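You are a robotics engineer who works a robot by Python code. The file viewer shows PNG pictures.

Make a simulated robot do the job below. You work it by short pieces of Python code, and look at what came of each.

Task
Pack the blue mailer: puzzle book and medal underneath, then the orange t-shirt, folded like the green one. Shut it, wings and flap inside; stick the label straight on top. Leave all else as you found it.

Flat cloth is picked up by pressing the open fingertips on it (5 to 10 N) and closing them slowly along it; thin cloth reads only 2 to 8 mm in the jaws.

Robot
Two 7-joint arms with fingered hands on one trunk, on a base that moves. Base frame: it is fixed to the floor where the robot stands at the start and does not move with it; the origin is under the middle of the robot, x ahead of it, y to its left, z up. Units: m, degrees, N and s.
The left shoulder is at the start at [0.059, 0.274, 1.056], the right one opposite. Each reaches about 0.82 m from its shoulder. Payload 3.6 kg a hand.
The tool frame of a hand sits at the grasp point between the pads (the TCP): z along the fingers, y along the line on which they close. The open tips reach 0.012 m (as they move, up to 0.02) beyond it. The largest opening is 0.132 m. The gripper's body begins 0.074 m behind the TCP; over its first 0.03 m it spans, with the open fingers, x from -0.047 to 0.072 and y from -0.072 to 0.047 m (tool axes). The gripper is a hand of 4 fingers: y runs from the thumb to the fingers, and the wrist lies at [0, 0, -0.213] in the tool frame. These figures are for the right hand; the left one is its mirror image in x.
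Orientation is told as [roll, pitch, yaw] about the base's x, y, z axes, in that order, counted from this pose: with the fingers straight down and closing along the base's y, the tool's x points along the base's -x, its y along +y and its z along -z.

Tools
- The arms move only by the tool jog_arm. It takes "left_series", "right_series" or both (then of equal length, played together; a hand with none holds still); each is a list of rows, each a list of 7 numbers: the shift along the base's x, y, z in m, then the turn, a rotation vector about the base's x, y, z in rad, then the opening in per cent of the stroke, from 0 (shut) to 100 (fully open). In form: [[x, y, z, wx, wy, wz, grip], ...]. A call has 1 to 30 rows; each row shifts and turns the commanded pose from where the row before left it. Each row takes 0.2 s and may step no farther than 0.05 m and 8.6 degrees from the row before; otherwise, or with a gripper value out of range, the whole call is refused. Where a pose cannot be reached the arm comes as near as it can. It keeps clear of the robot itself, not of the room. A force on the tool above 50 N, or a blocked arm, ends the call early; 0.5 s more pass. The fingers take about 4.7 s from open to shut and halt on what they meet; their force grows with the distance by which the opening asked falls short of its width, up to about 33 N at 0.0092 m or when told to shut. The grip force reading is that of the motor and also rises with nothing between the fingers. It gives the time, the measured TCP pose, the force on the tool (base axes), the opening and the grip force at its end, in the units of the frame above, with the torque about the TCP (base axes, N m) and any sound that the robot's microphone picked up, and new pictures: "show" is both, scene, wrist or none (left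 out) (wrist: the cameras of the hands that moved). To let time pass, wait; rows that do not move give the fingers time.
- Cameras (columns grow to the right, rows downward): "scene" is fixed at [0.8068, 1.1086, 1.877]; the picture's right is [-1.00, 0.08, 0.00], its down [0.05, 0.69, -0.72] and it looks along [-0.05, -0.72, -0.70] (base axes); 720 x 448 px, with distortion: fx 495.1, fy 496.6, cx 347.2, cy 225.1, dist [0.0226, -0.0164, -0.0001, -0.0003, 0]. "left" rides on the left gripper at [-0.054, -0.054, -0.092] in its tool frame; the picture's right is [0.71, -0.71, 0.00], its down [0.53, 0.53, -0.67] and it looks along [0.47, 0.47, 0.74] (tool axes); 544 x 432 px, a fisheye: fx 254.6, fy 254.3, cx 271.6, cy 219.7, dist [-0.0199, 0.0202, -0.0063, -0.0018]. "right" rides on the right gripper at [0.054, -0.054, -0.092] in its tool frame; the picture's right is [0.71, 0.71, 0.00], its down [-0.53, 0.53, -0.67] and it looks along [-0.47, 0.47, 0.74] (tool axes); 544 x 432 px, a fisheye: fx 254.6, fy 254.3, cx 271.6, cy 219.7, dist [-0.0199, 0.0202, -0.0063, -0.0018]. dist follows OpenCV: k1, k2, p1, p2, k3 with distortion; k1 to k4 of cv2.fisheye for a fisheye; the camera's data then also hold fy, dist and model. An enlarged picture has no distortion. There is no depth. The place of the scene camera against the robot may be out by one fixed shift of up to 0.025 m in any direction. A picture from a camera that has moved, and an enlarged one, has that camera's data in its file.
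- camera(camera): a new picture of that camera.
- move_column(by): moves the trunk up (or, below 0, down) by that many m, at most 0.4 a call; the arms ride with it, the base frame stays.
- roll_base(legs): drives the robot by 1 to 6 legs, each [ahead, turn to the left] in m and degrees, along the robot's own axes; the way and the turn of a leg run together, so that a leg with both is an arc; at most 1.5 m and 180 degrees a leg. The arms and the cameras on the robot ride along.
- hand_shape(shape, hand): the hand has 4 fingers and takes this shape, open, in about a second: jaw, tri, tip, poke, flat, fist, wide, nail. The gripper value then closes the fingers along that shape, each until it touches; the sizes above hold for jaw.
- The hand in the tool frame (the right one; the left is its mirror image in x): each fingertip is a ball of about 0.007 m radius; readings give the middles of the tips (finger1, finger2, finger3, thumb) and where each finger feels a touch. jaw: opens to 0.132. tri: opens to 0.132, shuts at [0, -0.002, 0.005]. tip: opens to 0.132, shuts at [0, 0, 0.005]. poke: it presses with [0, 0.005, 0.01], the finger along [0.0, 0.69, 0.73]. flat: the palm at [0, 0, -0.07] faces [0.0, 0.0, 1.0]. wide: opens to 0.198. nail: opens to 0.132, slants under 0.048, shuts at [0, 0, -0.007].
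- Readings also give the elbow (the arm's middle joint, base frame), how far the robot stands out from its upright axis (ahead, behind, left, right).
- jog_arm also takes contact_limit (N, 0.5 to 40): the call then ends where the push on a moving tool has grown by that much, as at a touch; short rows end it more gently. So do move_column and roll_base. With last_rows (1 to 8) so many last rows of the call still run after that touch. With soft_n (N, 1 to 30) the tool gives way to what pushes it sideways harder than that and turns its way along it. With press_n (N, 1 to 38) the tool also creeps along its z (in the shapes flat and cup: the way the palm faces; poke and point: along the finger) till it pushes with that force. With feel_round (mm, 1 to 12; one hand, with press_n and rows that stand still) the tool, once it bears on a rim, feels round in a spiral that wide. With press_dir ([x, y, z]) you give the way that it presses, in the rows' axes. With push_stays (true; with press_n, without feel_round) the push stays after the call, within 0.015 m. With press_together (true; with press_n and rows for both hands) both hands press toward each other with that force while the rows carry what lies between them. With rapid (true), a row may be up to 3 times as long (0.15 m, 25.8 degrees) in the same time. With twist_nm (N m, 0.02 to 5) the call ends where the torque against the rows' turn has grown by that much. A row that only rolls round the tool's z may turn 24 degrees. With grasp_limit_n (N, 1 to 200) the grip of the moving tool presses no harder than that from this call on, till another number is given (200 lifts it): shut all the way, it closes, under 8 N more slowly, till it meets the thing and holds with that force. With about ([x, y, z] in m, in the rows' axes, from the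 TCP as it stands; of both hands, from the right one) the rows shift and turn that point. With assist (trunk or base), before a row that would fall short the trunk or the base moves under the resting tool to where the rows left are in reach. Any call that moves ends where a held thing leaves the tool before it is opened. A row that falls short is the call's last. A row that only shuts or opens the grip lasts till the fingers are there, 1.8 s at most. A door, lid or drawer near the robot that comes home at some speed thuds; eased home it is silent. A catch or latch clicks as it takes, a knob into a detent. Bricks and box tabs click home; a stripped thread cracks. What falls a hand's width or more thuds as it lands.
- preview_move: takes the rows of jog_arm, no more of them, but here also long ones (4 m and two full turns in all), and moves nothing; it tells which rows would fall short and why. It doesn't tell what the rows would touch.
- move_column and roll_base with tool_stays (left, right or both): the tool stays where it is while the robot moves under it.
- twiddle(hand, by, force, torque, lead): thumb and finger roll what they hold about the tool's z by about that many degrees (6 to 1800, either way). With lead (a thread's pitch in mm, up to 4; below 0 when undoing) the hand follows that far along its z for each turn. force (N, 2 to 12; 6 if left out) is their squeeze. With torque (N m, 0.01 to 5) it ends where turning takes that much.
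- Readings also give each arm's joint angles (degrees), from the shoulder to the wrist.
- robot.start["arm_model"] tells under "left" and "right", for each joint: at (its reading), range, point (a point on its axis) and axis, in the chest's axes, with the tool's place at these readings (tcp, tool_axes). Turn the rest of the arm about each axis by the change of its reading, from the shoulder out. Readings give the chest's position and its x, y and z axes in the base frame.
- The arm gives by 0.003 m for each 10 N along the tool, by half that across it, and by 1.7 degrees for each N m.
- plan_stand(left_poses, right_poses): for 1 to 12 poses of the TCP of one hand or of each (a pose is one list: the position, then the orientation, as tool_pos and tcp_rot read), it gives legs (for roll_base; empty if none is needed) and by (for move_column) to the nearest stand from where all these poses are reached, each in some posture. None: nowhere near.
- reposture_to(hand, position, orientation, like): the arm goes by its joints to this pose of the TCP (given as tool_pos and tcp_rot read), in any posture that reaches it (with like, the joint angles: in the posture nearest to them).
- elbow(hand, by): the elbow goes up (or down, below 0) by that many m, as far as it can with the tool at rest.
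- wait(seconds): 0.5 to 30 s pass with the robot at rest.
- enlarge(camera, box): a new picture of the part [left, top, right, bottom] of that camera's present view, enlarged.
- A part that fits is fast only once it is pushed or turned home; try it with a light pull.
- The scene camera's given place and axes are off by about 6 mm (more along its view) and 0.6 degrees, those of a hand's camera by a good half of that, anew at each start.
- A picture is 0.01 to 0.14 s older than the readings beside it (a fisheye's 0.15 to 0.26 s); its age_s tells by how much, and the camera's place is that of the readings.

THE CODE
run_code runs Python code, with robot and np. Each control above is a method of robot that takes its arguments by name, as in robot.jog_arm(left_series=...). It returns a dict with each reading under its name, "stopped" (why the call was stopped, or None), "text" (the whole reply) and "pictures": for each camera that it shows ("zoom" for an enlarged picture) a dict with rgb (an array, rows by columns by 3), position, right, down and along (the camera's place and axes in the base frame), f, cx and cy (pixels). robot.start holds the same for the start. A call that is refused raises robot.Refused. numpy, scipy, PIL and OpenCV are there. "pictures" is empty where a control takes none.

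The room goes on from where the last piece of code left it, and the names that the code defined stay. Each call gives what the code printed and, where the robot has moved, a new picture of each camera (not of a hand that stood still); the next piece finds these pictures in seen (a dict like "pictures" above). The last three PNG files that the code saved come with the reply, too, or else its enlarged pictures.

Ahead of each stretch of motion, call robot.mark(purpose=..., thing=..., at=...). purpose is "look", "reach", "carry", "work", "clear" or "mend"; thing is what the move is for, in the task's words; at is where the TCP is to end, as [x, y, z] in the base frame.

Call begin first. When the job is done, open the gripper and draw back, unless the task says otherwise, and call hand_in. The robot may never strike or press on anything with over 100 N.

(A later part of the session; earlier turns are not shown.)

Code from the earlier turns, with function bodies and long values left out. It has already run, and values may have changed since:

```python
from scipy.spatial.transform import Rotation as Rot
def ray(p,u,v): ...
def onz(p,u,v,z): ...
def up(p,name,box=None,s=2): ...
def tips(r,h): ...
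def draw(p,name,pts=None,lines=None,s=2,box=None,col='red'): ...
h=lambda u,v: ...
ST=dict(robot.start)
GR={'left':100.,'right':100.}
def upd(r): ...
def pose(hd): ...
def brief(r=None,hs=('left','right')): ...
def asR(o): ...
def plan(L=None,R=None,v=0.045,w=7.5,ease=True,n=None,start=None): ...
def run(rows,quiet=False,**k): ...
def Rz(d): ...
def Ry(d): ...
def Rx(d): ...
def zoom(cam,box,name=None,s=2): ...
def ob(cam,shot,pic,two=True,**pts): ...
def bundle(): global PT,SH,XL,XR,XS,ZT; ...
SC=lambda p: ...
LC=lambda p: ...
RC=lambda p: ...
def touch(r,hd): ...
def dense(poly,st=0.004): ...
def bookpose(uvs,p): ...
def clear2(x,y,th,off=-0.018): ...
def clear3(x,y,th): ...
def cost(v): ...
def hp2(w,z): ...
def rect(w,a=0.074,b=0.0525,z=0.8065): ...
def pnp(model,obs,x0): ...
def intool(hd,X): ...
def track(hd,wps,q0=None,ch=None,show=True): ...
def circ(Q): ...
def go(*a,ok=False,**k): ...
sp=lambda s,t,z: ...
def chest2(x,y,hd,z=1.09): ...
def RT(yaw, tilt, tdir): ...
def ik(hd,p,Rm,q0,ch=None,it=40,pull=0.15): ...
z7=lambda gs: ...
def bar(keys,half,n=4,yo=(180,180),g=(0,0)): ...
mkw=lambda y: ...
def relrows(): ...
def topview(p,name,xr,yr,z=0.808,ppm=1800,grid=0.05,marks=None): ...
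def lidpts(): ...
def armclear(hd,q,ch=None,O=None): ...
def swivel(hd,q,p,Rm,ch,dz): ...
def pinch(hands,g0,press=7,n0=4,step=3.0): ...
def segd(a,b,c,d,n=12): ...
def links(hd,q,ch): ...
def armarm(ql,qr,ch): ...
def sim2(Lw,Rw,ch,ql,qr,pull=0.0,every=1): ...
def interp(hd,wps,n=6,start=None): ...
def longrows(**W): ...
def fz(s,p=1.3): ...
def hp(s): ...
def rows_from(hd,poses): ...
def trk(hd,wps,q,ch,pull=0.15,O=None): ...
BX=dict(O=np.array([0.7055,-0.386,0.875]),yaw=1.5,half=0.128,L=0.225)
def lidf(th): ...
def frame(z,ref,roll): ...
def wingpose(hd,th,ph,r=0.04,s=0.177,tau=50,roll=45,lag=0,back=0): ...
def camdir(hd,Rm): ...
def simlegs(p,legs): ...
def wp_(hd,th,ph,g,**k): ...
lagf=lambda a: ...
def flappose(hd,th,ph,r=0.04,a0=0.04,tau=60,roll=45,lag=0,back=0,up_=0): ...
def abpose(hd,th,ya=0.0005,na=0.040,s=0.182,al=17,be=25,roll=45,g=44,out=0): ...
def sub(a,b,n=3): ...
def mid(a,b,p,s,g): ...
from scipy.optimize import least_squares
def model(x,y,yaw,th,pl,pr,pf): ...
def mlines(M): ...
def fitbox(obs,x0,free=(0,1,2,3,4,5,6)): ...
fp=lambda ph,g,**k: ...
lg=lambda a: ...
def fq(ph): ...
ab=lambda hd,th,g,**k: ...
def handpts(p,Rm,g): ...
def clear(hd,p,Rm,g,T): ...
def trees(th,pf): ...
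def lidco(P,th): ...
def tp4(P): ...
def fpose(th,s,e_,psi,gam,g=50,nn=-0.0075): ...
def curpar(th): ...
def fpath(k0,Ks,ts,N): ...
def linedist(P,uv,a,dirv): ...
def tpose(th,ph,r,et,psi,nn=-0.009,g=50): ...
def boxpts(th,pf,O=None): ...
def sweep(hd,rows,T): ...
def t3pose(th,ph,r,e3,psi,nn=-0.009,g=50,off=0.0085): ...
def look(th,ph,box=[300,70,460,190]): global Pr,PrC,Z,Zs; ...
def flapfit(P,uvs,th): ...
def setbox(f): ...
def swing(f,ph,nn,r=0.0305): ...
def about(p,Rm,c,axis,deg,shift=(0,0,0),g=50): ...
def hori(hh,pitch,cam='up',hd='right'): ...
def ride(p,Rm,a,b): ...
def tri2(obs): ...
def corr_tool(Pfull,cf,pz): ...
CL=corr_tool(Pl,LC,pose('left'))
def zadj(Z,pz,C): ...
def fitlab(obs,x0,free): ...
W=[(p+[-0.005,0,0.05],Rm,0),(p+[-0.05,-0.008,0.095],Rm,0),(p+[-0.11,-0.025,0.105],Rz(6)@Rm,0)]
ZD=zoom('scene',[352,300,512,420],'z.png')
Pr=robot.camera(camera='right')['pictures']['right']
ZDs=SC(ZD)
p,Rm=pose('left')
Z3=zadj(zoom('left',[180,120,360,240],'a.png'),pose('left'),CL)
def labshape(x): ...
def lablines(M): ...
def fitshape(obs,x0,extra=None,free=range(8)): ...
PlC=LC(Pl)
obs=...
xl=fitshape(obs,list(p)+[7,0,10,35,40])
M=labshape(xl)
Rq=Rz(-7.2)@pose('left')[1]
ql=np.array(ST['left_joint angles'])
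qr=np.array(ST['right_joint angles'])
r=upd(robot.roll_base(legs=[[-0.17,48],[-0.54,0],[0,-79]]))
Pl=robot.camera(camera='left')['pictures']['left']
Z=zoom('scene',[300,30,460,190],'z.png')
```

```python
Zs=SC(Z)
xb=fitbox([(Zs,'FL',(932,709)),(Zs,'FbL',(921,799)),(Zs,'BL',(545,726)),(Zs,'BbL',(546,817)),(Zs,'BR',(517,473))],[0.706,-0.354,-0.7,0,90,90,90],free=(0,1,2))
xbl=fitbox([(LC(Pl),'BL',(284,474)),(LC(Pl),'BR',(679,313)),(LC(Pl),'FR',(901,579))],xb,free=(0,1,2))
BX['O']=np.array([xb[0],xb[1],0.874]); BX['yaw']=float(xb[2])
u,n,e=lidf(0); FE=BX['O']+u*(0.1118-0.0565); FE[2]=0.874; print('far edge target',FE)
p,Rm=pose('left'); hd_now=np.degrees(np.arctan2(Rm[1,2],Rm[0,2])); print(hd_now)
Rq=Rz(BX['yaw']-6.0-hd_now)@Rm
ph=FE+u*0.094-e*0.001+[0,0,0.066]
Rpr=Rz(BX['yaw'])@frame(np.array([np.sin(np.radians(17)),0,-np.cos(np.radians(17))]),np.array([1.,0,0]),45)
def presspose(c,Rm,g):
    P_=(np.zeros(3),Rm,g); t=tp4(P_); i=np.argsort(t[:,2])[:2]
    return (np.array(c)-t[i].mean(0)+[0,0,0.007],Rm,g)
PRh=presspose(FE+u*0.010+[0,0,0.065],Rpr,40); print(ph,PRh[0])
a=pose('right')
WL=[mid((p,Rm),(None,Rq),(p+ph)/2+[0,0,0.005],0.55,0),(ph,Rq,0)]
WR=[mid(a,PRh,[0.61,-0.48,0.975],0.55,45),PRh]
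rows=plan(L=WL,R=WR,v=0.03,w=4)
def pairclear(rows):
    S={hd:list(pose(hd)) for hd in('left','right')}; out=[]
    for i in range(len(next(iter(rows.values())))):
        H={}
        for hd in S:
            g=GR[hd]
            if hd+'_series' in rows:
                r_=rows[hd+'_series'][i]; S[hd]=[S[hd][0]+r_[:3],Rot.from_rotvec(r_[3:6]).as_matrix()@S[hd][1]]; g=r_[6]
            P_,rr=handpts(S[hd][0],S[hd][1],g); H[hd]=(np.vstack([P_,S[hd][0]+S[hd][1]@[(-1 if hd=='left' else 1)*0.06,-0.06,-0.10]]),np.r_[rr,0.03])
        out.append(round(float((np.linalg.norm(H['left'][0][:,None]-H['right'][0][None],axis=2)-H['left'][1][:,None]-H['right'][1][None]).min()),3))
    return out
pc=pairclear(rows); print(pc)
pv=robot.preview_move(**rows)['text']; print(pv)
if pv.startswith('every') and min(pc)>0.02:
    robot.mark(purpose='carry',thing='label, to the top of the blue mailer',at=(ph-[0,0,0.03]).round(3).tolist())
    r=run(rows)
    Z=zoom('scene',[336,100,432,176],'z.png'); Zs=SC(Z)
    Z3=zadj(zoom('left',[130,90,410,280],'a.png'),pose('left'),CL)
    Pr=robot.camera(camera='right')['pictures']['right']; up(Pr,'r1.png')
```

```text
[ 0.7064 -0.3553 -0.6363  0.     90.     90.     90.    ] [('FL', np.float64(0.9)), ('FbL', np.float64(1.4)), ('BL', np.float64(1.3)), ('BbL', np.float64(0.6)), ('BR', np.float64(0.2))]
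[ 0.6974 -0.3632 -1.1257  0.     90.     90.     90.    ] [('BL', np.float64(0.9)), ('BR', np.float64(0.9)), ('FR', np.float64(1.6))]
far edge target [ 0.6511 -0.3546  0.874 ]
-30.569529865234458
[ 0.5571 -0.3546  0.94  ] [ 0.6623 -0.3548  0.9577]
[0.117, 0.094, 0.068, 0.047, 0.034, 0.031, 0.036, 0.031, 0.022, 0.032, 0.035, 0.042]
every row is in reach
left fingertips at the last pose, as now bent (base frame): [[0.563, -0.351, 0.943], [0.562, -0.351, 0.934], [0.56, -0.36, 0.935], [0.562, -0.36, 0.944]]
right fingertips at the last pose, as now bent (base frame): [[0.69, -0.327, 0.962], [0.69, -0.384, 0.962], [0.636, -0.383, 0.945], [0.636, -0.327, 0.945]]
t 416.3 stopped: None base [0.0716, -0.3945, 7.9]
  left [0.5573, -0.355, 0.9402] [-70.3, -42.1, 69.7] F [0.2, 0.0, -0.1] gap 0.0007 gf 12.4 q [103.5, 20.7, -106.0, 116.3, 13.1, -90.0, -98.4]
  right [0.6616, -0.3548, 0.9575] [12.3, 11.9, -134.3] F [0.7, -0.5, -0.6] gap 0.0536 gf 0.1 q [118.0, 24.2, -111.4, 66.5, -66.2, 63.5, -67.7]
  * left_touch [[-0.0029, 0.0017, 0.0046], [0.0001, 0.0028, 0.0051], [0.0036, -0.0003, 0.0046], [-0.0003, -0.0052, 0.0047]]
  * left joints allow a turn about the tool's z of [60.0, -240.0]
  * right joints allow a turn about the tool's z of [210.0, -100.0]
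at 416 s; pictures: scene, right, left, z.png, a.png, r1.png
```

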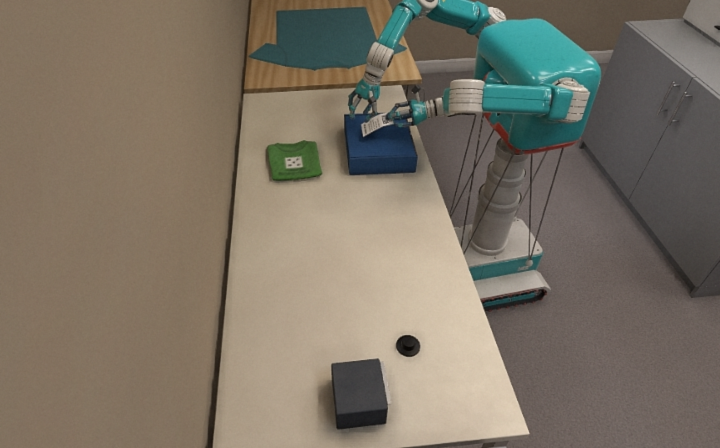

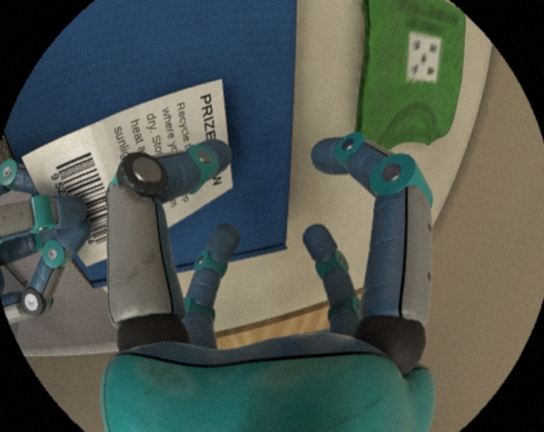

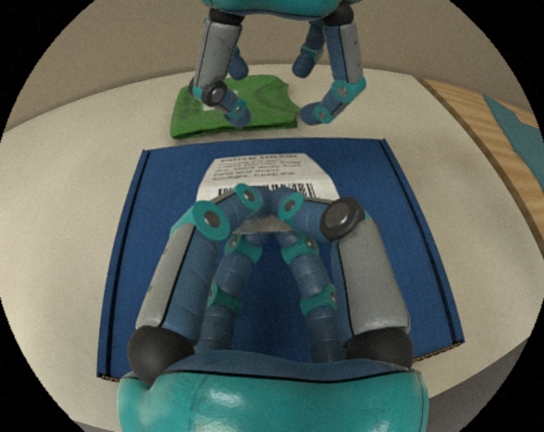

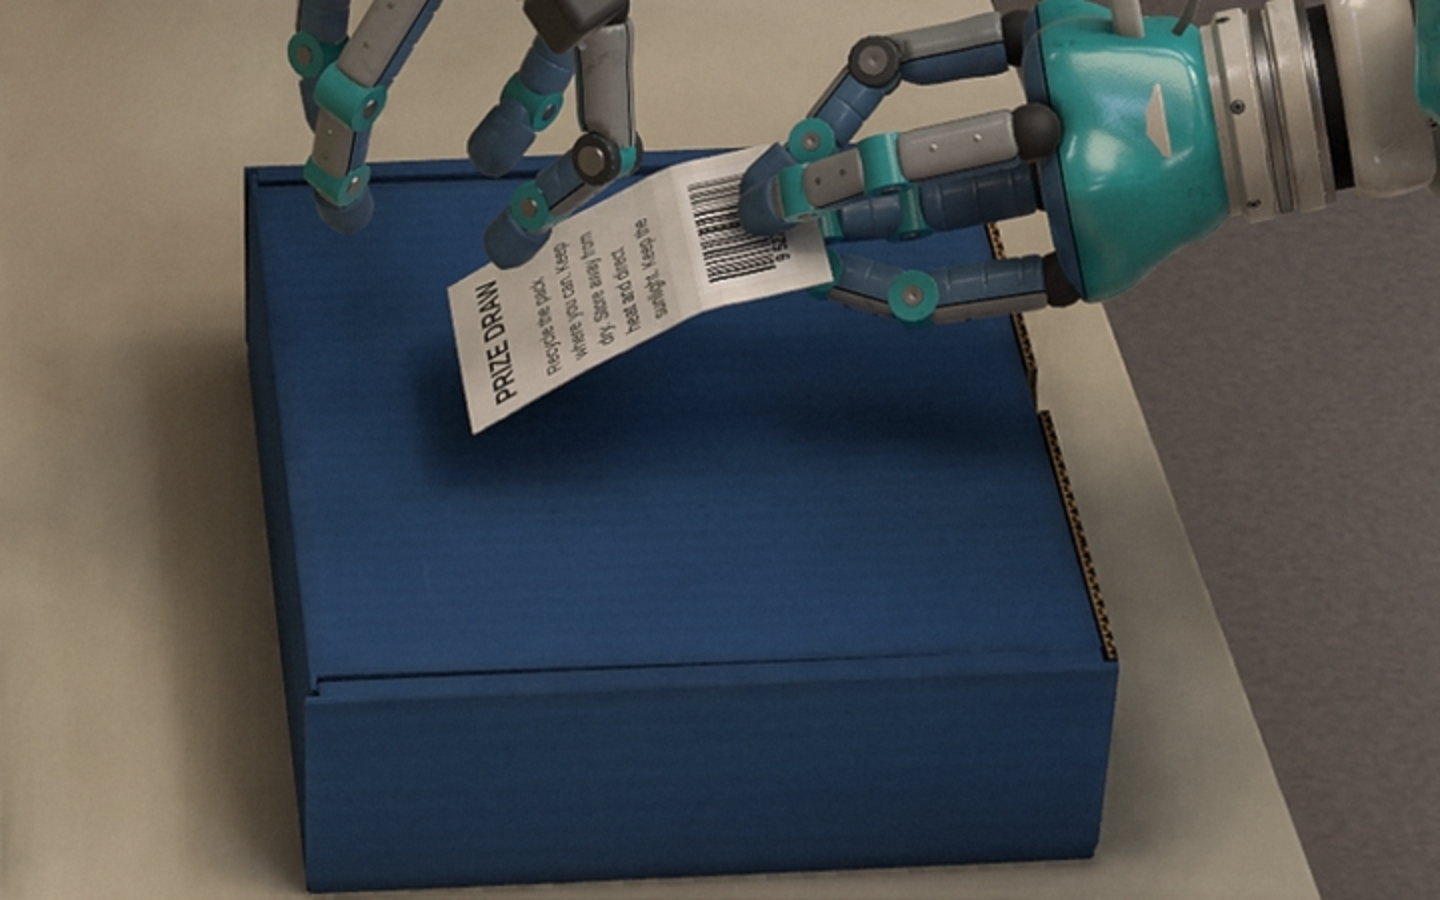

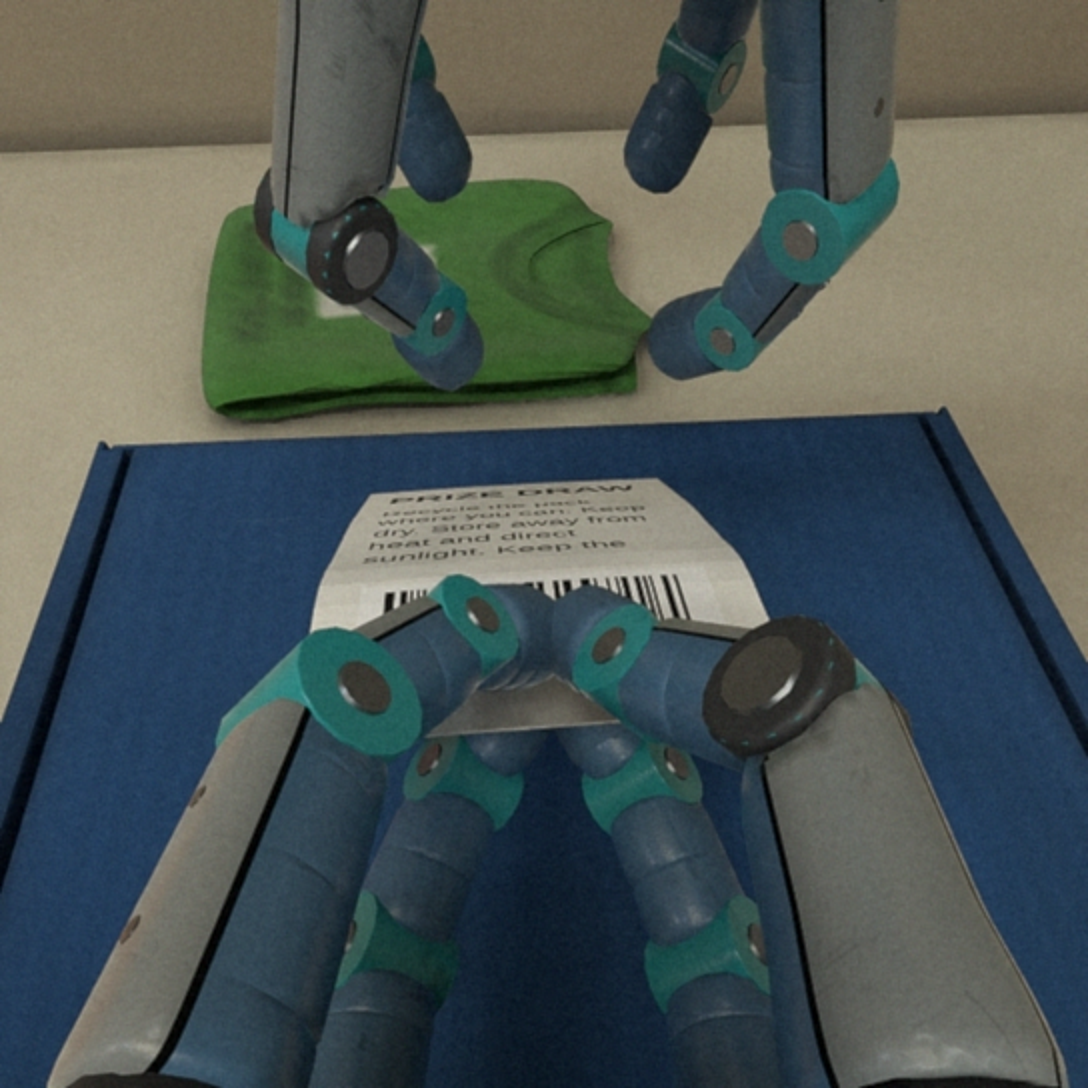

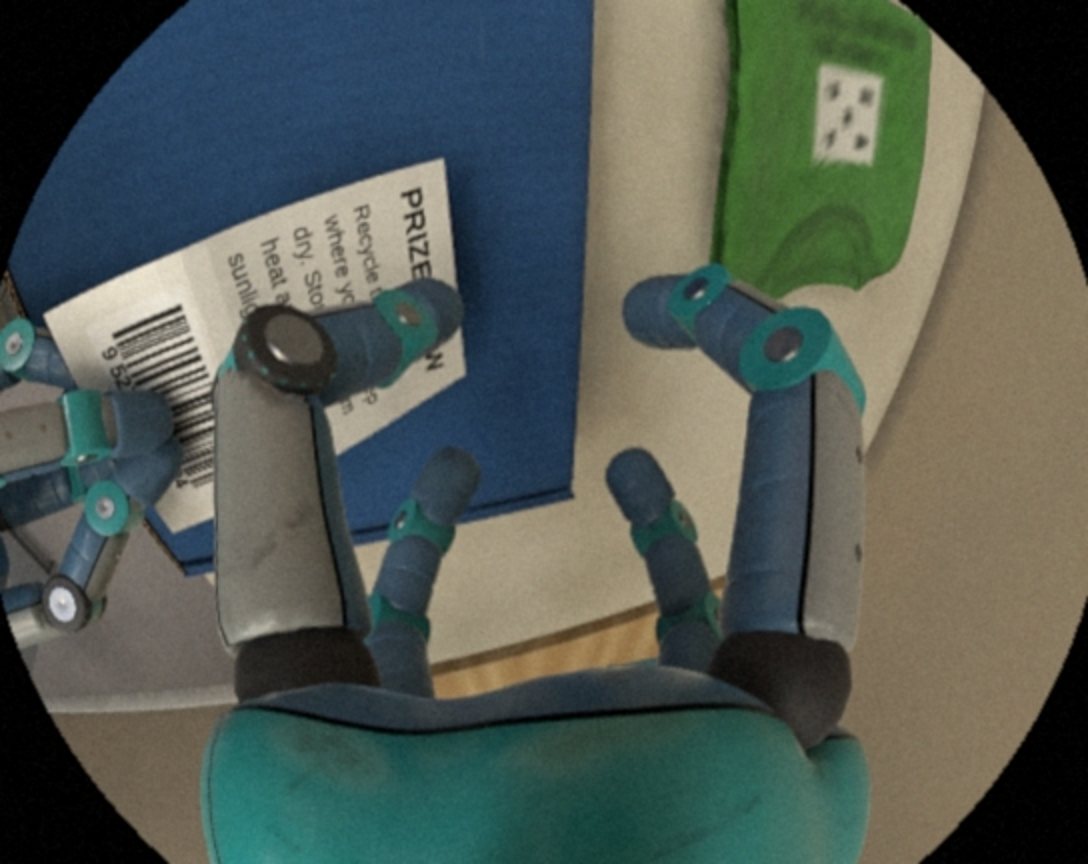

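```python
PrC=RC(Pr)
l3=tri2([(Zs,(474,435)),(Z3,(370,494)),(PrC,(443,157))]); r3=tri2([(Zs,(447,288)),(Z3,(658,478)),(PrC,(466,376))]); print(l3,r3)
for nm,P_,a_,b_ in [('scene',Zs,(474,435),(447,288)),('left',Z3,(370,494),(658,478)),('right',PrC,(443,157),(466,376))]:
    for z_ in (0.885,0.895):
        A=onz(P_,*h(*a_),z_);B=onz(P_,*h(*b_),z_); d=A-B; print(nm,z_,((A+B)/2).round(4),'w',np.linalg.norm(d).round(4),'yaw',np.degrees(np.arctan2(-d[0],d[1])).round(2))
for nm,P_,a_,b_ in [('scene',Zs,(305,699),(245,169)),('left',Z3,(100,443),(945,408)),('right',PrC,(594,5),(573,496))]:
    A=onz(P_,*h(*a_),0.874);B=onz(P_,*h(*b_),0.874); d=A-B; print('hinge',nm,A.round(4),B.round(4),'yaw',np.degrees(np.arctan2(-d[0],d[1])).round(2))
print('l0',tri2([(Zs,(833,281)),(PrC,(44,313))]))
print(tips(ST,'right'))
draw(Zs,'z.png',pts=np.vstack([tips(ST,'left'),tips(ST,'right')]))
```

```text
(array([ 0.6528, -0.3108,  0.8913]), [0.003, 0.0056, 0.0072]) (array([ 0.653 , -0.3916,  0.8889]), [0.0029, 0.0031, 0.0055])
scene 0.885 [ 0.6513 -0.3642  0.885 ] w 0.0777 yaw 0.15
scene 0.895 [ 0.653  -0.3492  0.895 ] w 0.0769 yaw 0.15
left 0.885 [ 0.6576 -0.3557  0.885 ] w 0.0809 yaw -0.23
left 0.895 [ 0.6467 -0.3549  0.895 ] w 0.0756 yaw -0.23
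right 0.885 [ 0.6538 -0.3461  0.885 ] w 0.0832 yaw 0.17
right 0.895 [ 0.6528 -0.3419  0.895 ] w 0.078 yaw 0.17
hinge scene [ 0.7095 -0.2169  0.874 ] [ 0.7058 -0.4921  0.874 ] yaw -0.77
hinge left [ 0.6992 -0.2309  0.874 ] [ 0.6947 -0.5017  0.874 ] yaw -0.93
hinge right [ 0.7067 -0.2541  0.874 ] [ 0.704  -0.4848  0.874 ] yaw -0.66
l0 (array([ 0.5529, -0.3024,  0.9468]), [0.0, 0.0])
[[ 0.6864 -0.3315  0.9598]
 [ 0.6858 -0.3792  0.9594]
 [ 0.6397 -0.3783  0.9461]
 [ 0.6403 -0.3314  0.9453]]
at 416 s; pictures: z.png
```

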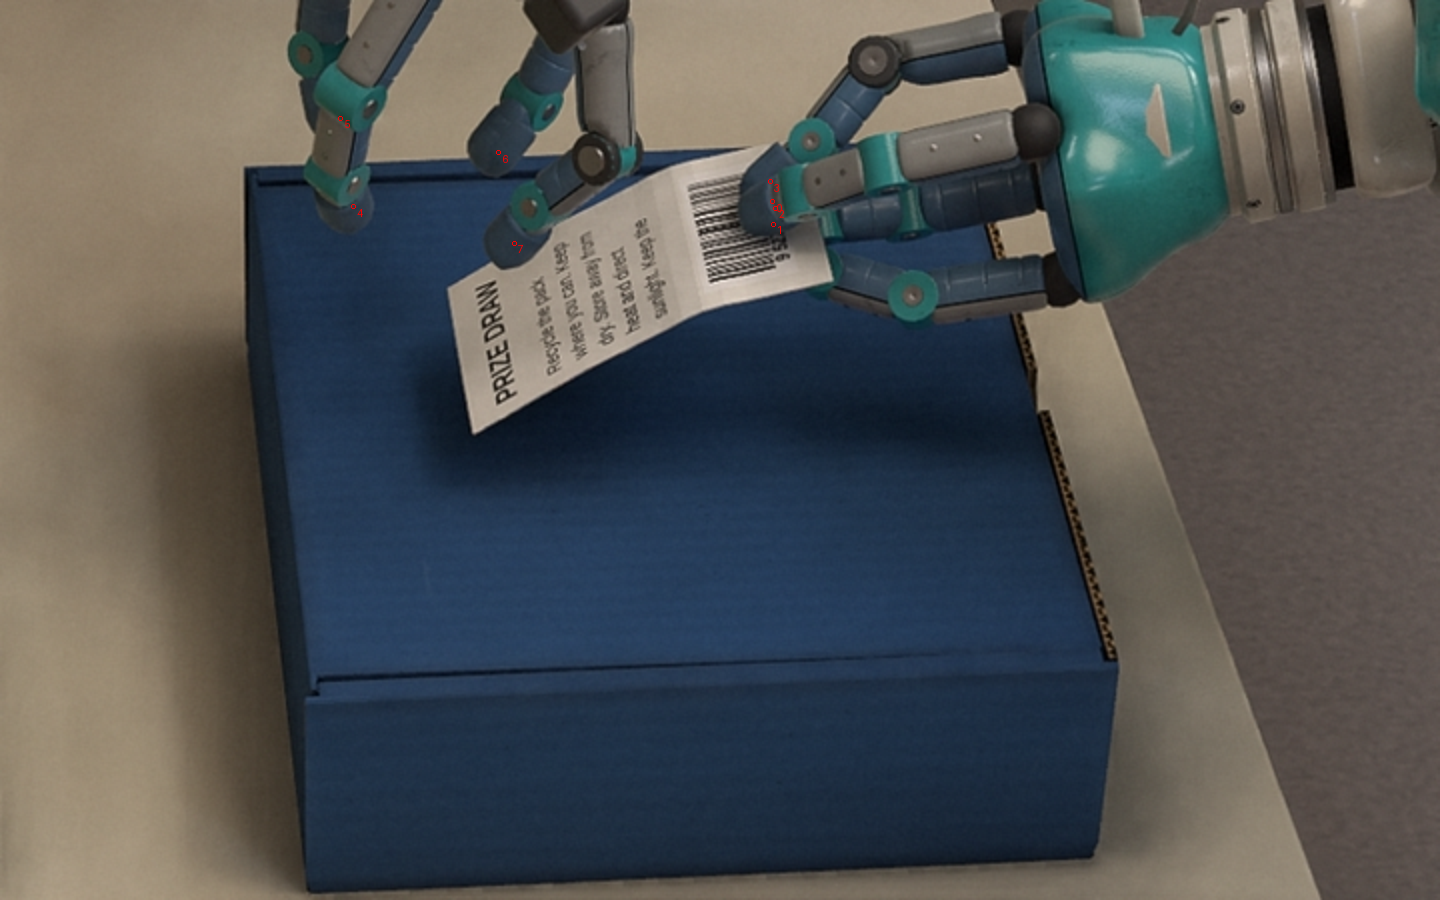

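```python
p,Rm=pose('left'); u,n,e=lidf(0)
Ra=Rz(-0.8)@Rm; Rb_=Rot.from_rotvec(e*np.radians(11)).as_matrix()@Ra
pa=np.array([0.555,p[1]-0.008,0.921]); pb=np.array([0.5495,p[1]-0.008,0.902])
WL=[(pa,Ra,0),(pb,Rb_,0)]
PR1=presspose(FE+u*0.012+[0,0,0.042],Rpr,40); PR2=presspose(FE+u*0.012+[0,0,0.012],Rpr,40)
rows=plan(L=WL,R=[PR1,PR2],v=0.009,w=2.5)
pc=pairclear(rows); print(pc); o=sweep('left',rows,trees(-0.7,90))
pv=robot.preview_move(**rows)['text']; print(pv)
if pv.startswith('every') and min(pc)>0.015:
    robot.mark(purpose='carry',thing='label: lay its far edge on the lid',at=pb.round(3).tolist())
    r=run(rows)
    Z=zoom('scene',[336,100,432,176],'z.png'); Zs=SC(Z)
    Z3=zadj(zoom('left',[130,90,410,280],'a.png'),pose('left'),CL)
    Pr=robot.camera(camera='right')['pictures']['right']; up(Pr,'r1.png')
```

```text
[0.041, 0.042, 0.042, 0.042, 0.041, 0.041, 0.041, 0.041, 0.041]
lid [0.03, 0.0235, 0.0168, 0.0122, 0.0089, 0.006, 0.0039, 0.0029, 0.0026]
flap [0.0402, 0.034, 0.0277, 0.0233, 0.0201, 0.0173, 0.0152, 0.014, 0.0137]
front [0.0392, 0.0328, 0.0262, 0.0219, 0.0192, 0.017, 0.0149, 0.0136, 0.0131]
zmin [0.902, 0.895, 0.889, 0.884, 0.88, 0.878, 0.875, 0.874, 0.874]
every row is in reach
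left fingertips at the last pose, as now bent (base frame): [[0.556, -0.359, 0.903], [0.553, -0.359, 0.895], [0.551, -0.368, 0.896], [0.555, -0.368, 0.904]]
right fingertips at the last pose, as now bent (base frame): [[0.685, -0.331, 0.908], [0.684, -0.379, 0.908], [0.638, -0.379, 0.893], [0.639, -0.331, 0.894]]
t 418.7 stopped: None base [0.0716, -0.3945, 7.9]
  left [0.5493, -0.3623, 0.902] [-57.6, -37.6, 60.9] F [0.1, 0.2, -0.5] gap 0.0007 gf 12.0 q [101.4, 20.5, -103.9, 114.5, 20.5, -82.9, -100.7]
  right [0.6603, -0.3546, 0.9053] [12.3, 12.0, -134.3] F [0.7, -0.2, -0.8] gap 0.0536 gf 0.0 q [113.9, 22.3, -113.4, 67.9, -69.7, 58.6, -64.2]
  * left_touch [[-0.0026, 0.0008, 0.0049], [0.0002, 0.0028, 0.0046], [0.0034, -0.0012, 0.0051], [-0.0002, -0.0034, 0.0053]]
  * left joints allow a turn about the tool's z of [60.0, -230.0]
  * right joints allow a turn about the tool's z of [190.0, -110.0]
at 419 s; pictures: scene, right, left, z.png, a.png, r1.png
```

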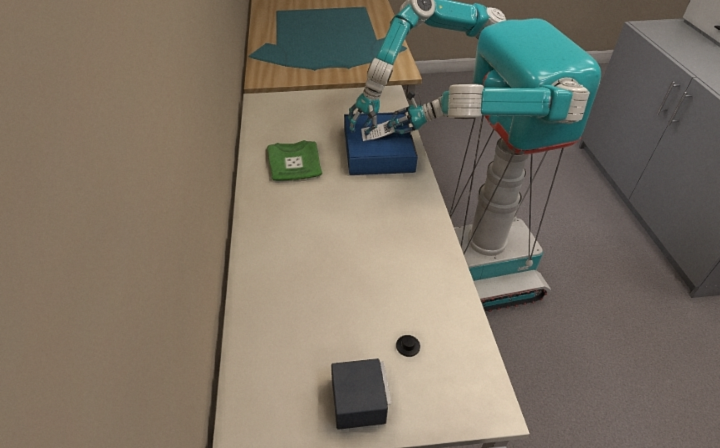

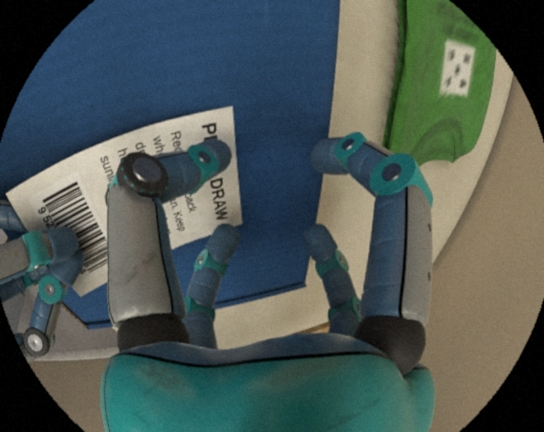

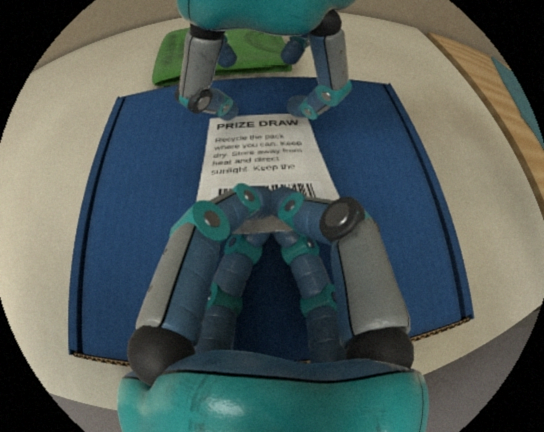

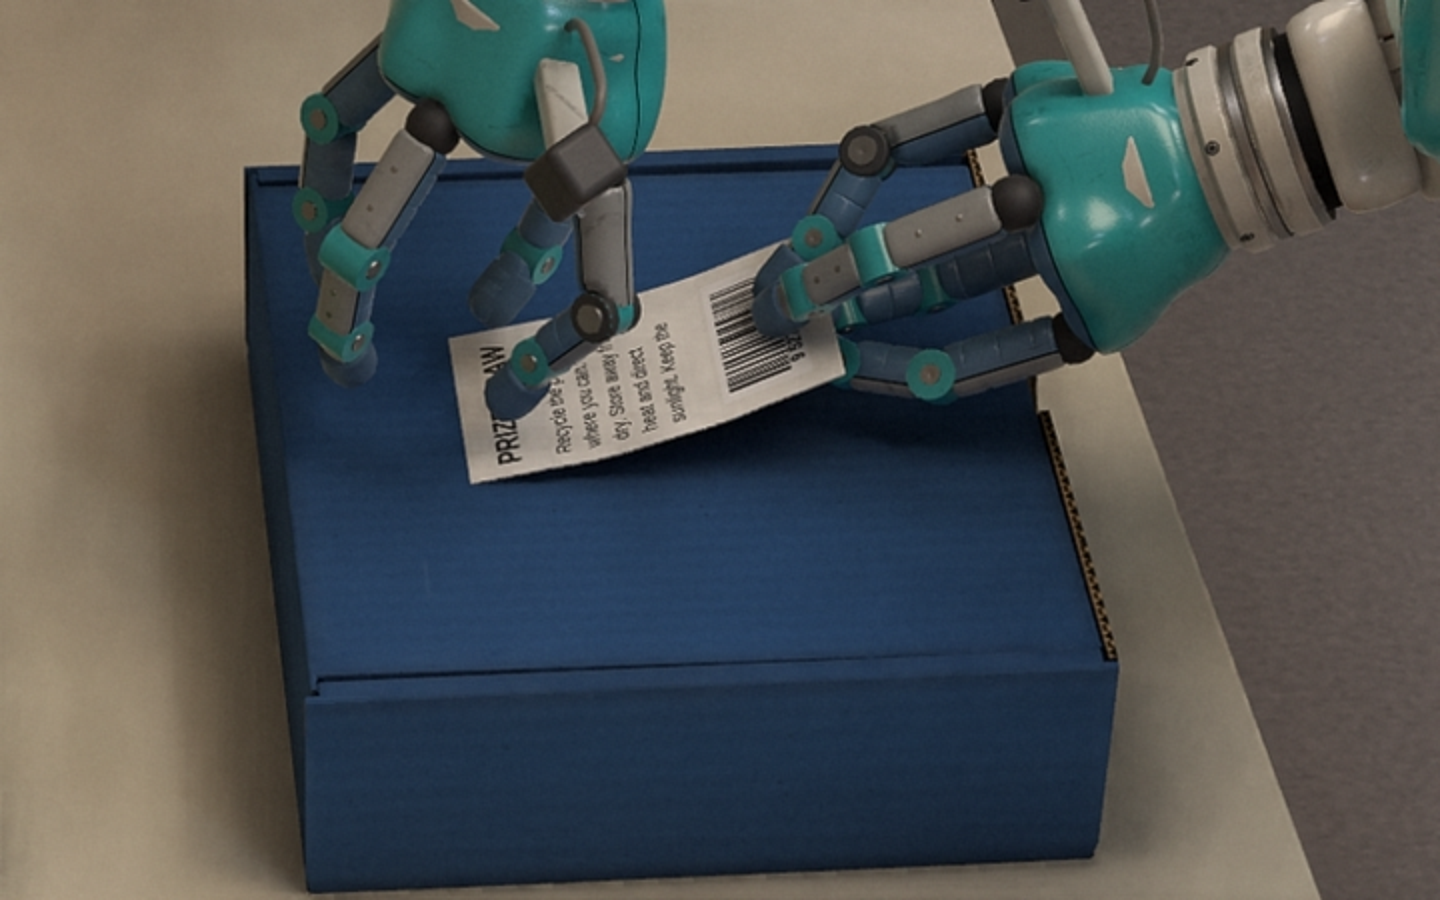

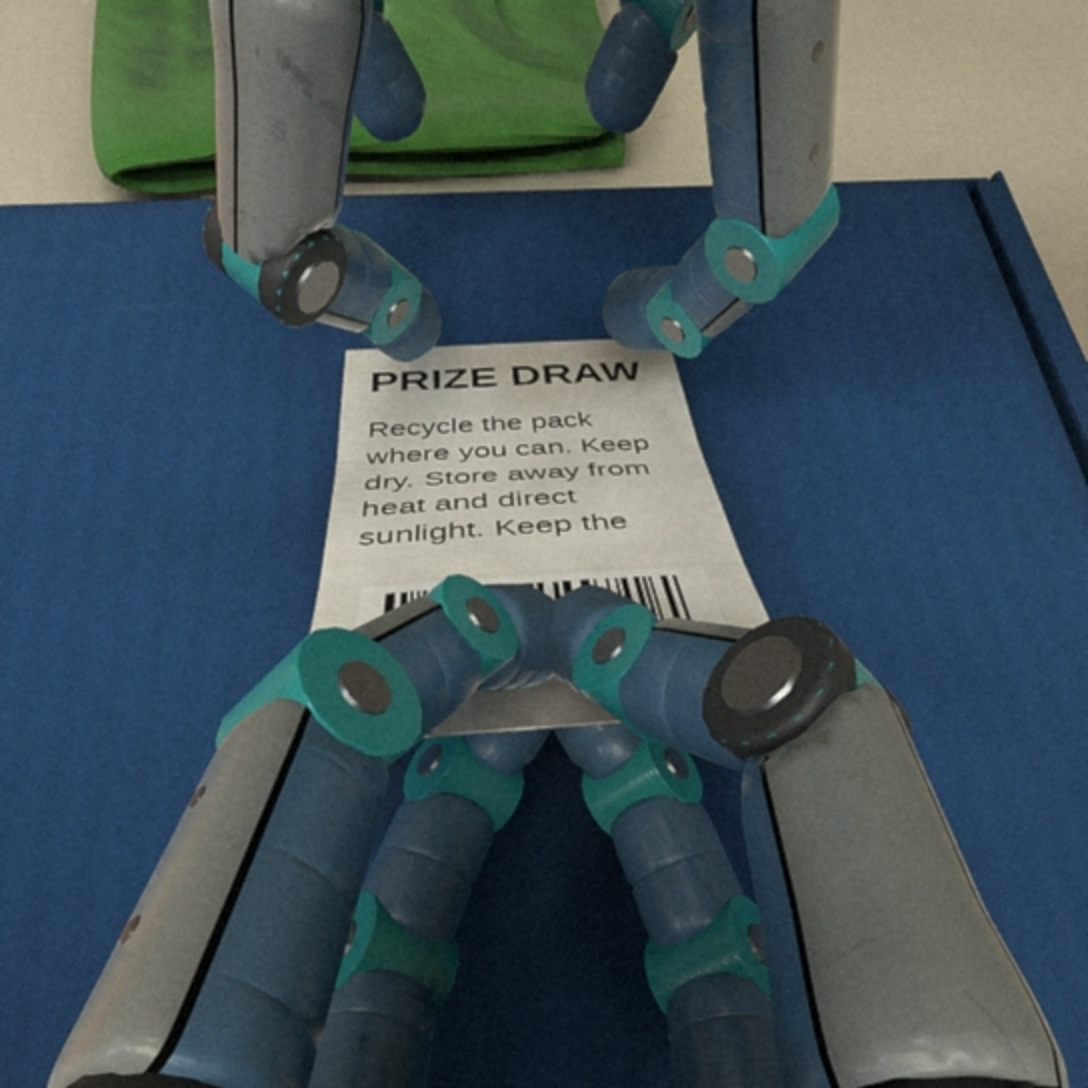

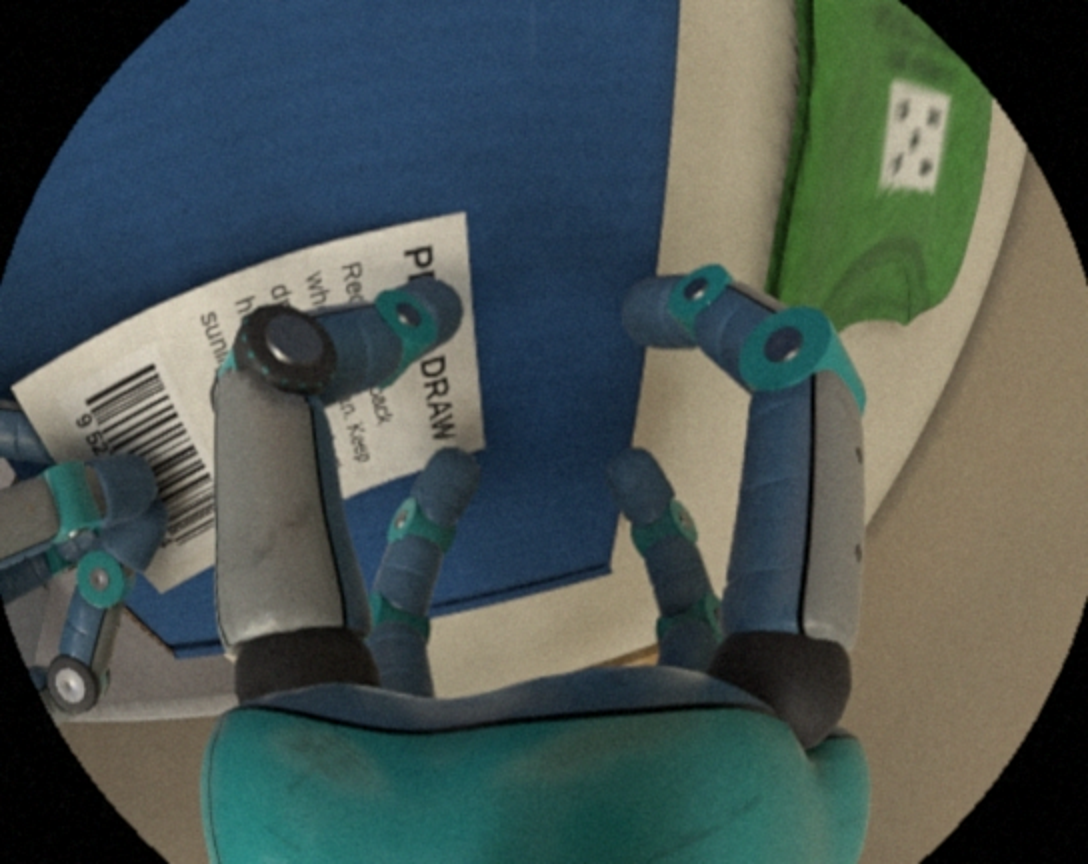

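```python
PrC=RC(Pr); sk=[]
for nm,P_,a_,b_,c_,d_ in [('scene',Zs,(471,484),(448,338),(305,699),(245,169)),('left',Z3,(345,351),(600,341),(2,206),(965,179)),('right',PrC,(465,212),(484,447),(681,5),(611,572))]:
    A=onz(P_,*h(*a_),0.874);B=onz(P_,*h(*b_),0.874); d=A-B; C=onz(P_,*h(*c_),0.874);D=onz(P_,*h(*d_),0.874); d2=C-D
    s=np.degrees(np.arctan2(-d[0],d[1])-np.arctan2(-d2[0],d2[1])); sk.append(s); print(nm,A.round(4),B.round(4),'skew',s.round(2))
if abs(np.mean(sk))<1.2:
    p,Rm=pose('right'); tgt=p+[-0.001,0.003,-0.022]
    robot.mark(purpose='work',thing='label: press its far end onto the lid',at=(p+[-0.001,0.003,-0.016]).round(3).tolist())
    rows=[[-0.001,0.003,-0.006,0,0,0,40]]+[[0,0,-0.003,0,0,0,40]]*2+[[0,0,-0.0015,0,0,0,40]]*8
    r=run(dict(right_series=rows),contact_limit=4)
    Z=zoom('scene',[336,100,432,176],'z.png'); Zs=SC(Z)
    Z3=zadj(zoom('left',[130,70,410,260],'a.png'),pose('left'),CL)
```

```text
scene [ 0.6528 -0.3166  0.874 ] [ 0.6519 -0.3929  0.874 ] skew 0.14
left [ 0.6443 -0.3255  0.874 ] [ 0.6433 -0.3839  0.874 ] skew -0.37
right [ 0.652  -0.3118  0.874 ] [ 0.6509 -0.3876  0.874 ] skew -0.11
t 420.4 stopped: stopped in row 6 (right hand): the force on the tool changed by as much as was asked; the commanded pose now lies on the row's line, as far along as the tool got base [0.0716, -0.3946, 8.0]
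  right [0.6593, -0.3513, 0.8932] [12.2, 12.0, -134.3] F [0.9, 0.0, 0.9] gap 0.0532 gf 0.0 q [112.8, 21.3, -113.7, 67.3, -70.3, 57.7, -63.5]
  * left_touch [[-0.0029, 0.0012, 0.0054], [-0.0003, 0.0031, 0.0054], [0.0034, -0.0008, 0.005], [0.0, -0.004, 0.0046]]
  * right_touch [None, None, None, [-0.0044, -0.0347, 0.0115]]
  * right joints allow a turn about the tool's z of [200.0, -110.0]
  * stopped in row 6 (right hand) the force on the tool changed by as much as was asked; the commanded pose now lies on the row's line, as far along as the tool got
at 420 s; pictures: scene, right, z.png, a.png
```

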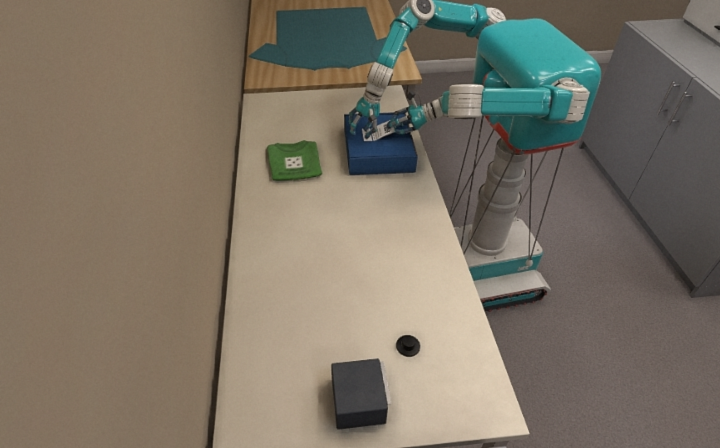

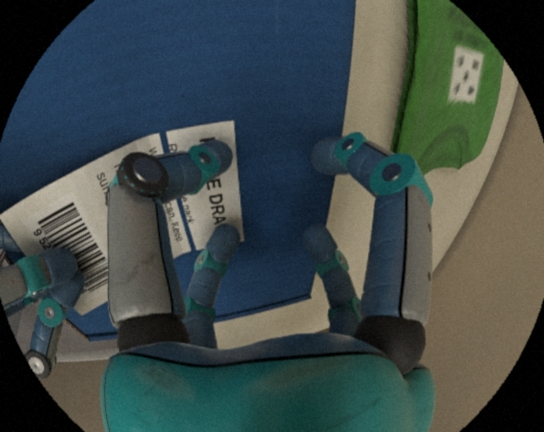

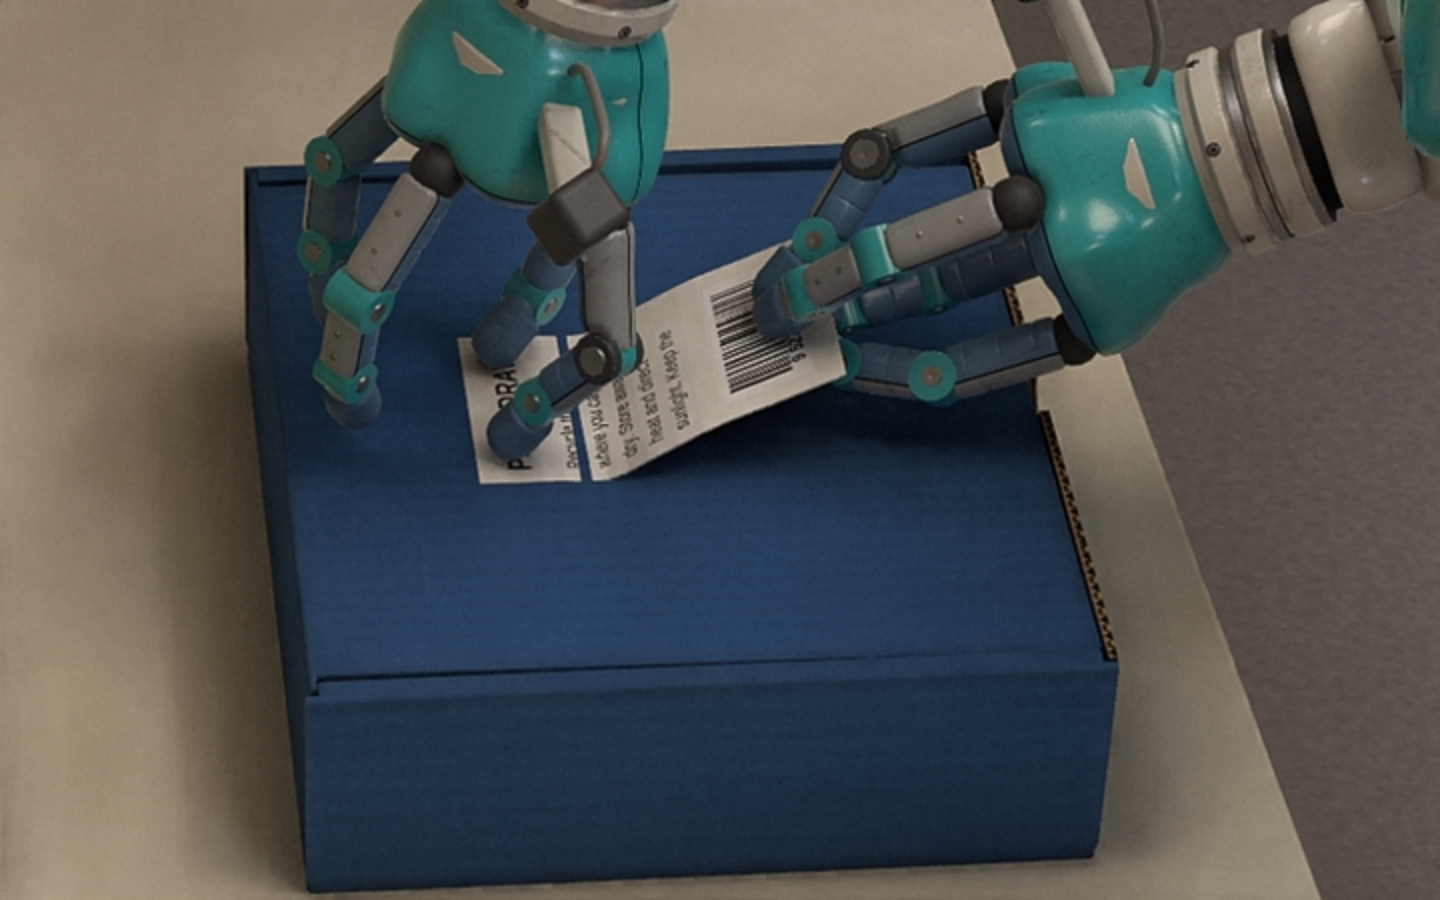

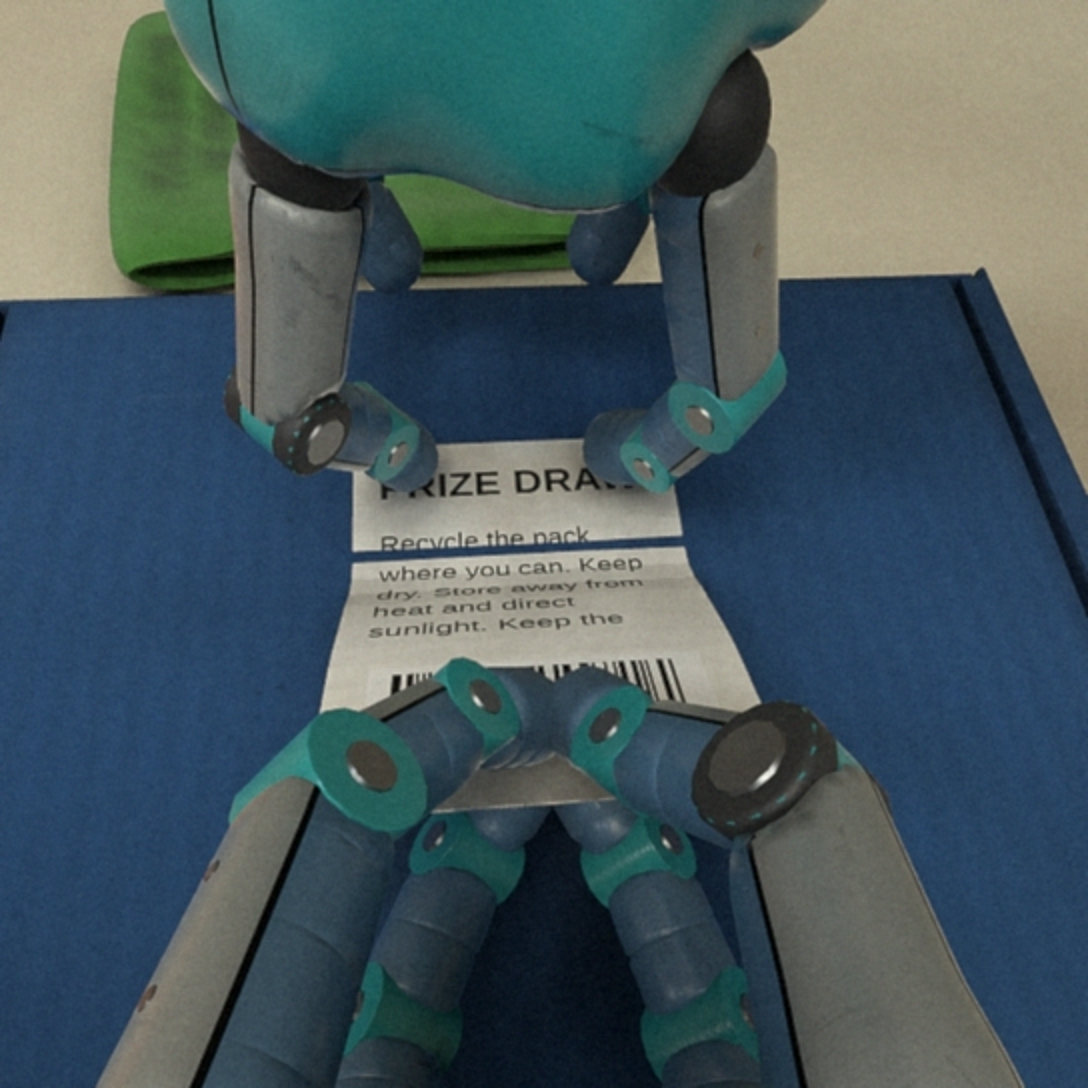

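```python
robot.mark(purpose='work',thing='label: press its far end onto the lid',at=(pose('right')[0]-[0,0,0.002]).round(3).tolist())
r=run(dict(right_series=[[0,0,-0.001,0,0,0,40]]*2+[[0,0,0,0,0,0,40]]*2))
p,Rm=pose('left')
W=[(p+[-0.002,0,0.001],Rm,10),(p+[-0.022,0,0.003],Rm,14),(p+[-0.048,0.003,0.012],Rm,14)]
rows=dict(left_series=rows_from('left',[(p+[0,0,0.0005],Rm,4),(p+[0,0,0.001],Rm,8),(p+[-0.003,0,0.002],Rm,12),(p+[-0.012,0,0.003],Rm,14),(p+[-0.024,0,0.004],Rm,14),(p+[-0.037,0.001,0.007],Rm,14),(p+[-0.048,0.003,0.012],Rm,14)]))
o=sweep('left',rows,trees(-0.7,90))
pv=robot.preview_move(**rows)['text']; print(pv)
if pv.startswith('every') and r['right_force'][2]>1.5:
    robot.mark(purpose='clear',thing='label: let go of its near end',at=W[-1][0].round(3).tolist())
    r=run(rows)
Z=zoom('scene',[336,100,432,176],'z.png'); Zs=SC(Z)
Z3=zadj(zoom('left',[130,70,410,260],'a.png'),pose('left'),CL)
```

```text
t 421.3 stopped: None base [0.0715, -0.3946, 8.0]
  right [0.6592, -0.3514, 0.8929] [12.2, 12.0, -134.3] F [-0.5, -0.4, 2.5] gap 0.0539 gf 0.1 q [112.8, 21.2, -113.7, 67.2, -70.3, 57.7, -63.6]
  * left_mean force [0.48, -0.38, -0.7]
  * left_touch [[-0.0033, 0.001, 0.005], [-0.0001, 0.0032, 0.0055], [0.0025, 0.0012, 0.005], [0.0, -0.004, 0.0052]]
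  * right_mean force [0.63, 0.17, 2.41]
  * right_touch [None, None, [-0.0332, -0.0043, 0.0129], [-0.004, -0.035, 0.012]]
  * right joints allow a turn about the tool's z of [200.0, -110.0]
lid [0.0024, 0.0023, 0.0024, 0.0029, 0.004, 0.0071, 0.0123]
flap [0.0132, 0.0131, 0.011, 0.0077, 0.0053, 0.009, 0.0128]
front [0.0125, 0.0124, 0.0113, 0.0062, 0.003, 0.0065, 0.0103]
zmin [0.874, 0.874, 0.874, 0.875, 0.876, 0.879, 0.884]
every row is in reach
left fingertips at the last pose, as now bent (base frame): [[0.508, -0.356, 0.915], [0.504, -0.356, 0.908], [0.503, -0.364, 0.908], [0.507, -0.365, 0.916]]
t 424.6 stopped: None base [0.0715, -0.3946, 8.0]
  left [0.5016, -0.3598, 0.9133] [-57.6, -37.6, 61.0] F [0.0, -0.1, -0.3] gap 0.0192 gf 0.2 q [102.4, 19.9, -102.6, 123.5, 22.0, -91.9, -97.9]
  * left_touch [None, [-0.0035, 0.0108, 0.0052], None, None]
  * right_touch [None, None, [-0.0331, -0.0038, 0.0131], [-0.0036, -0.0361, 0.0123]]
  * left joints allow a turn about the tool's z of [60.0, -230.0]
at 425 s; pictures: scene, left, z.png, a.png
```

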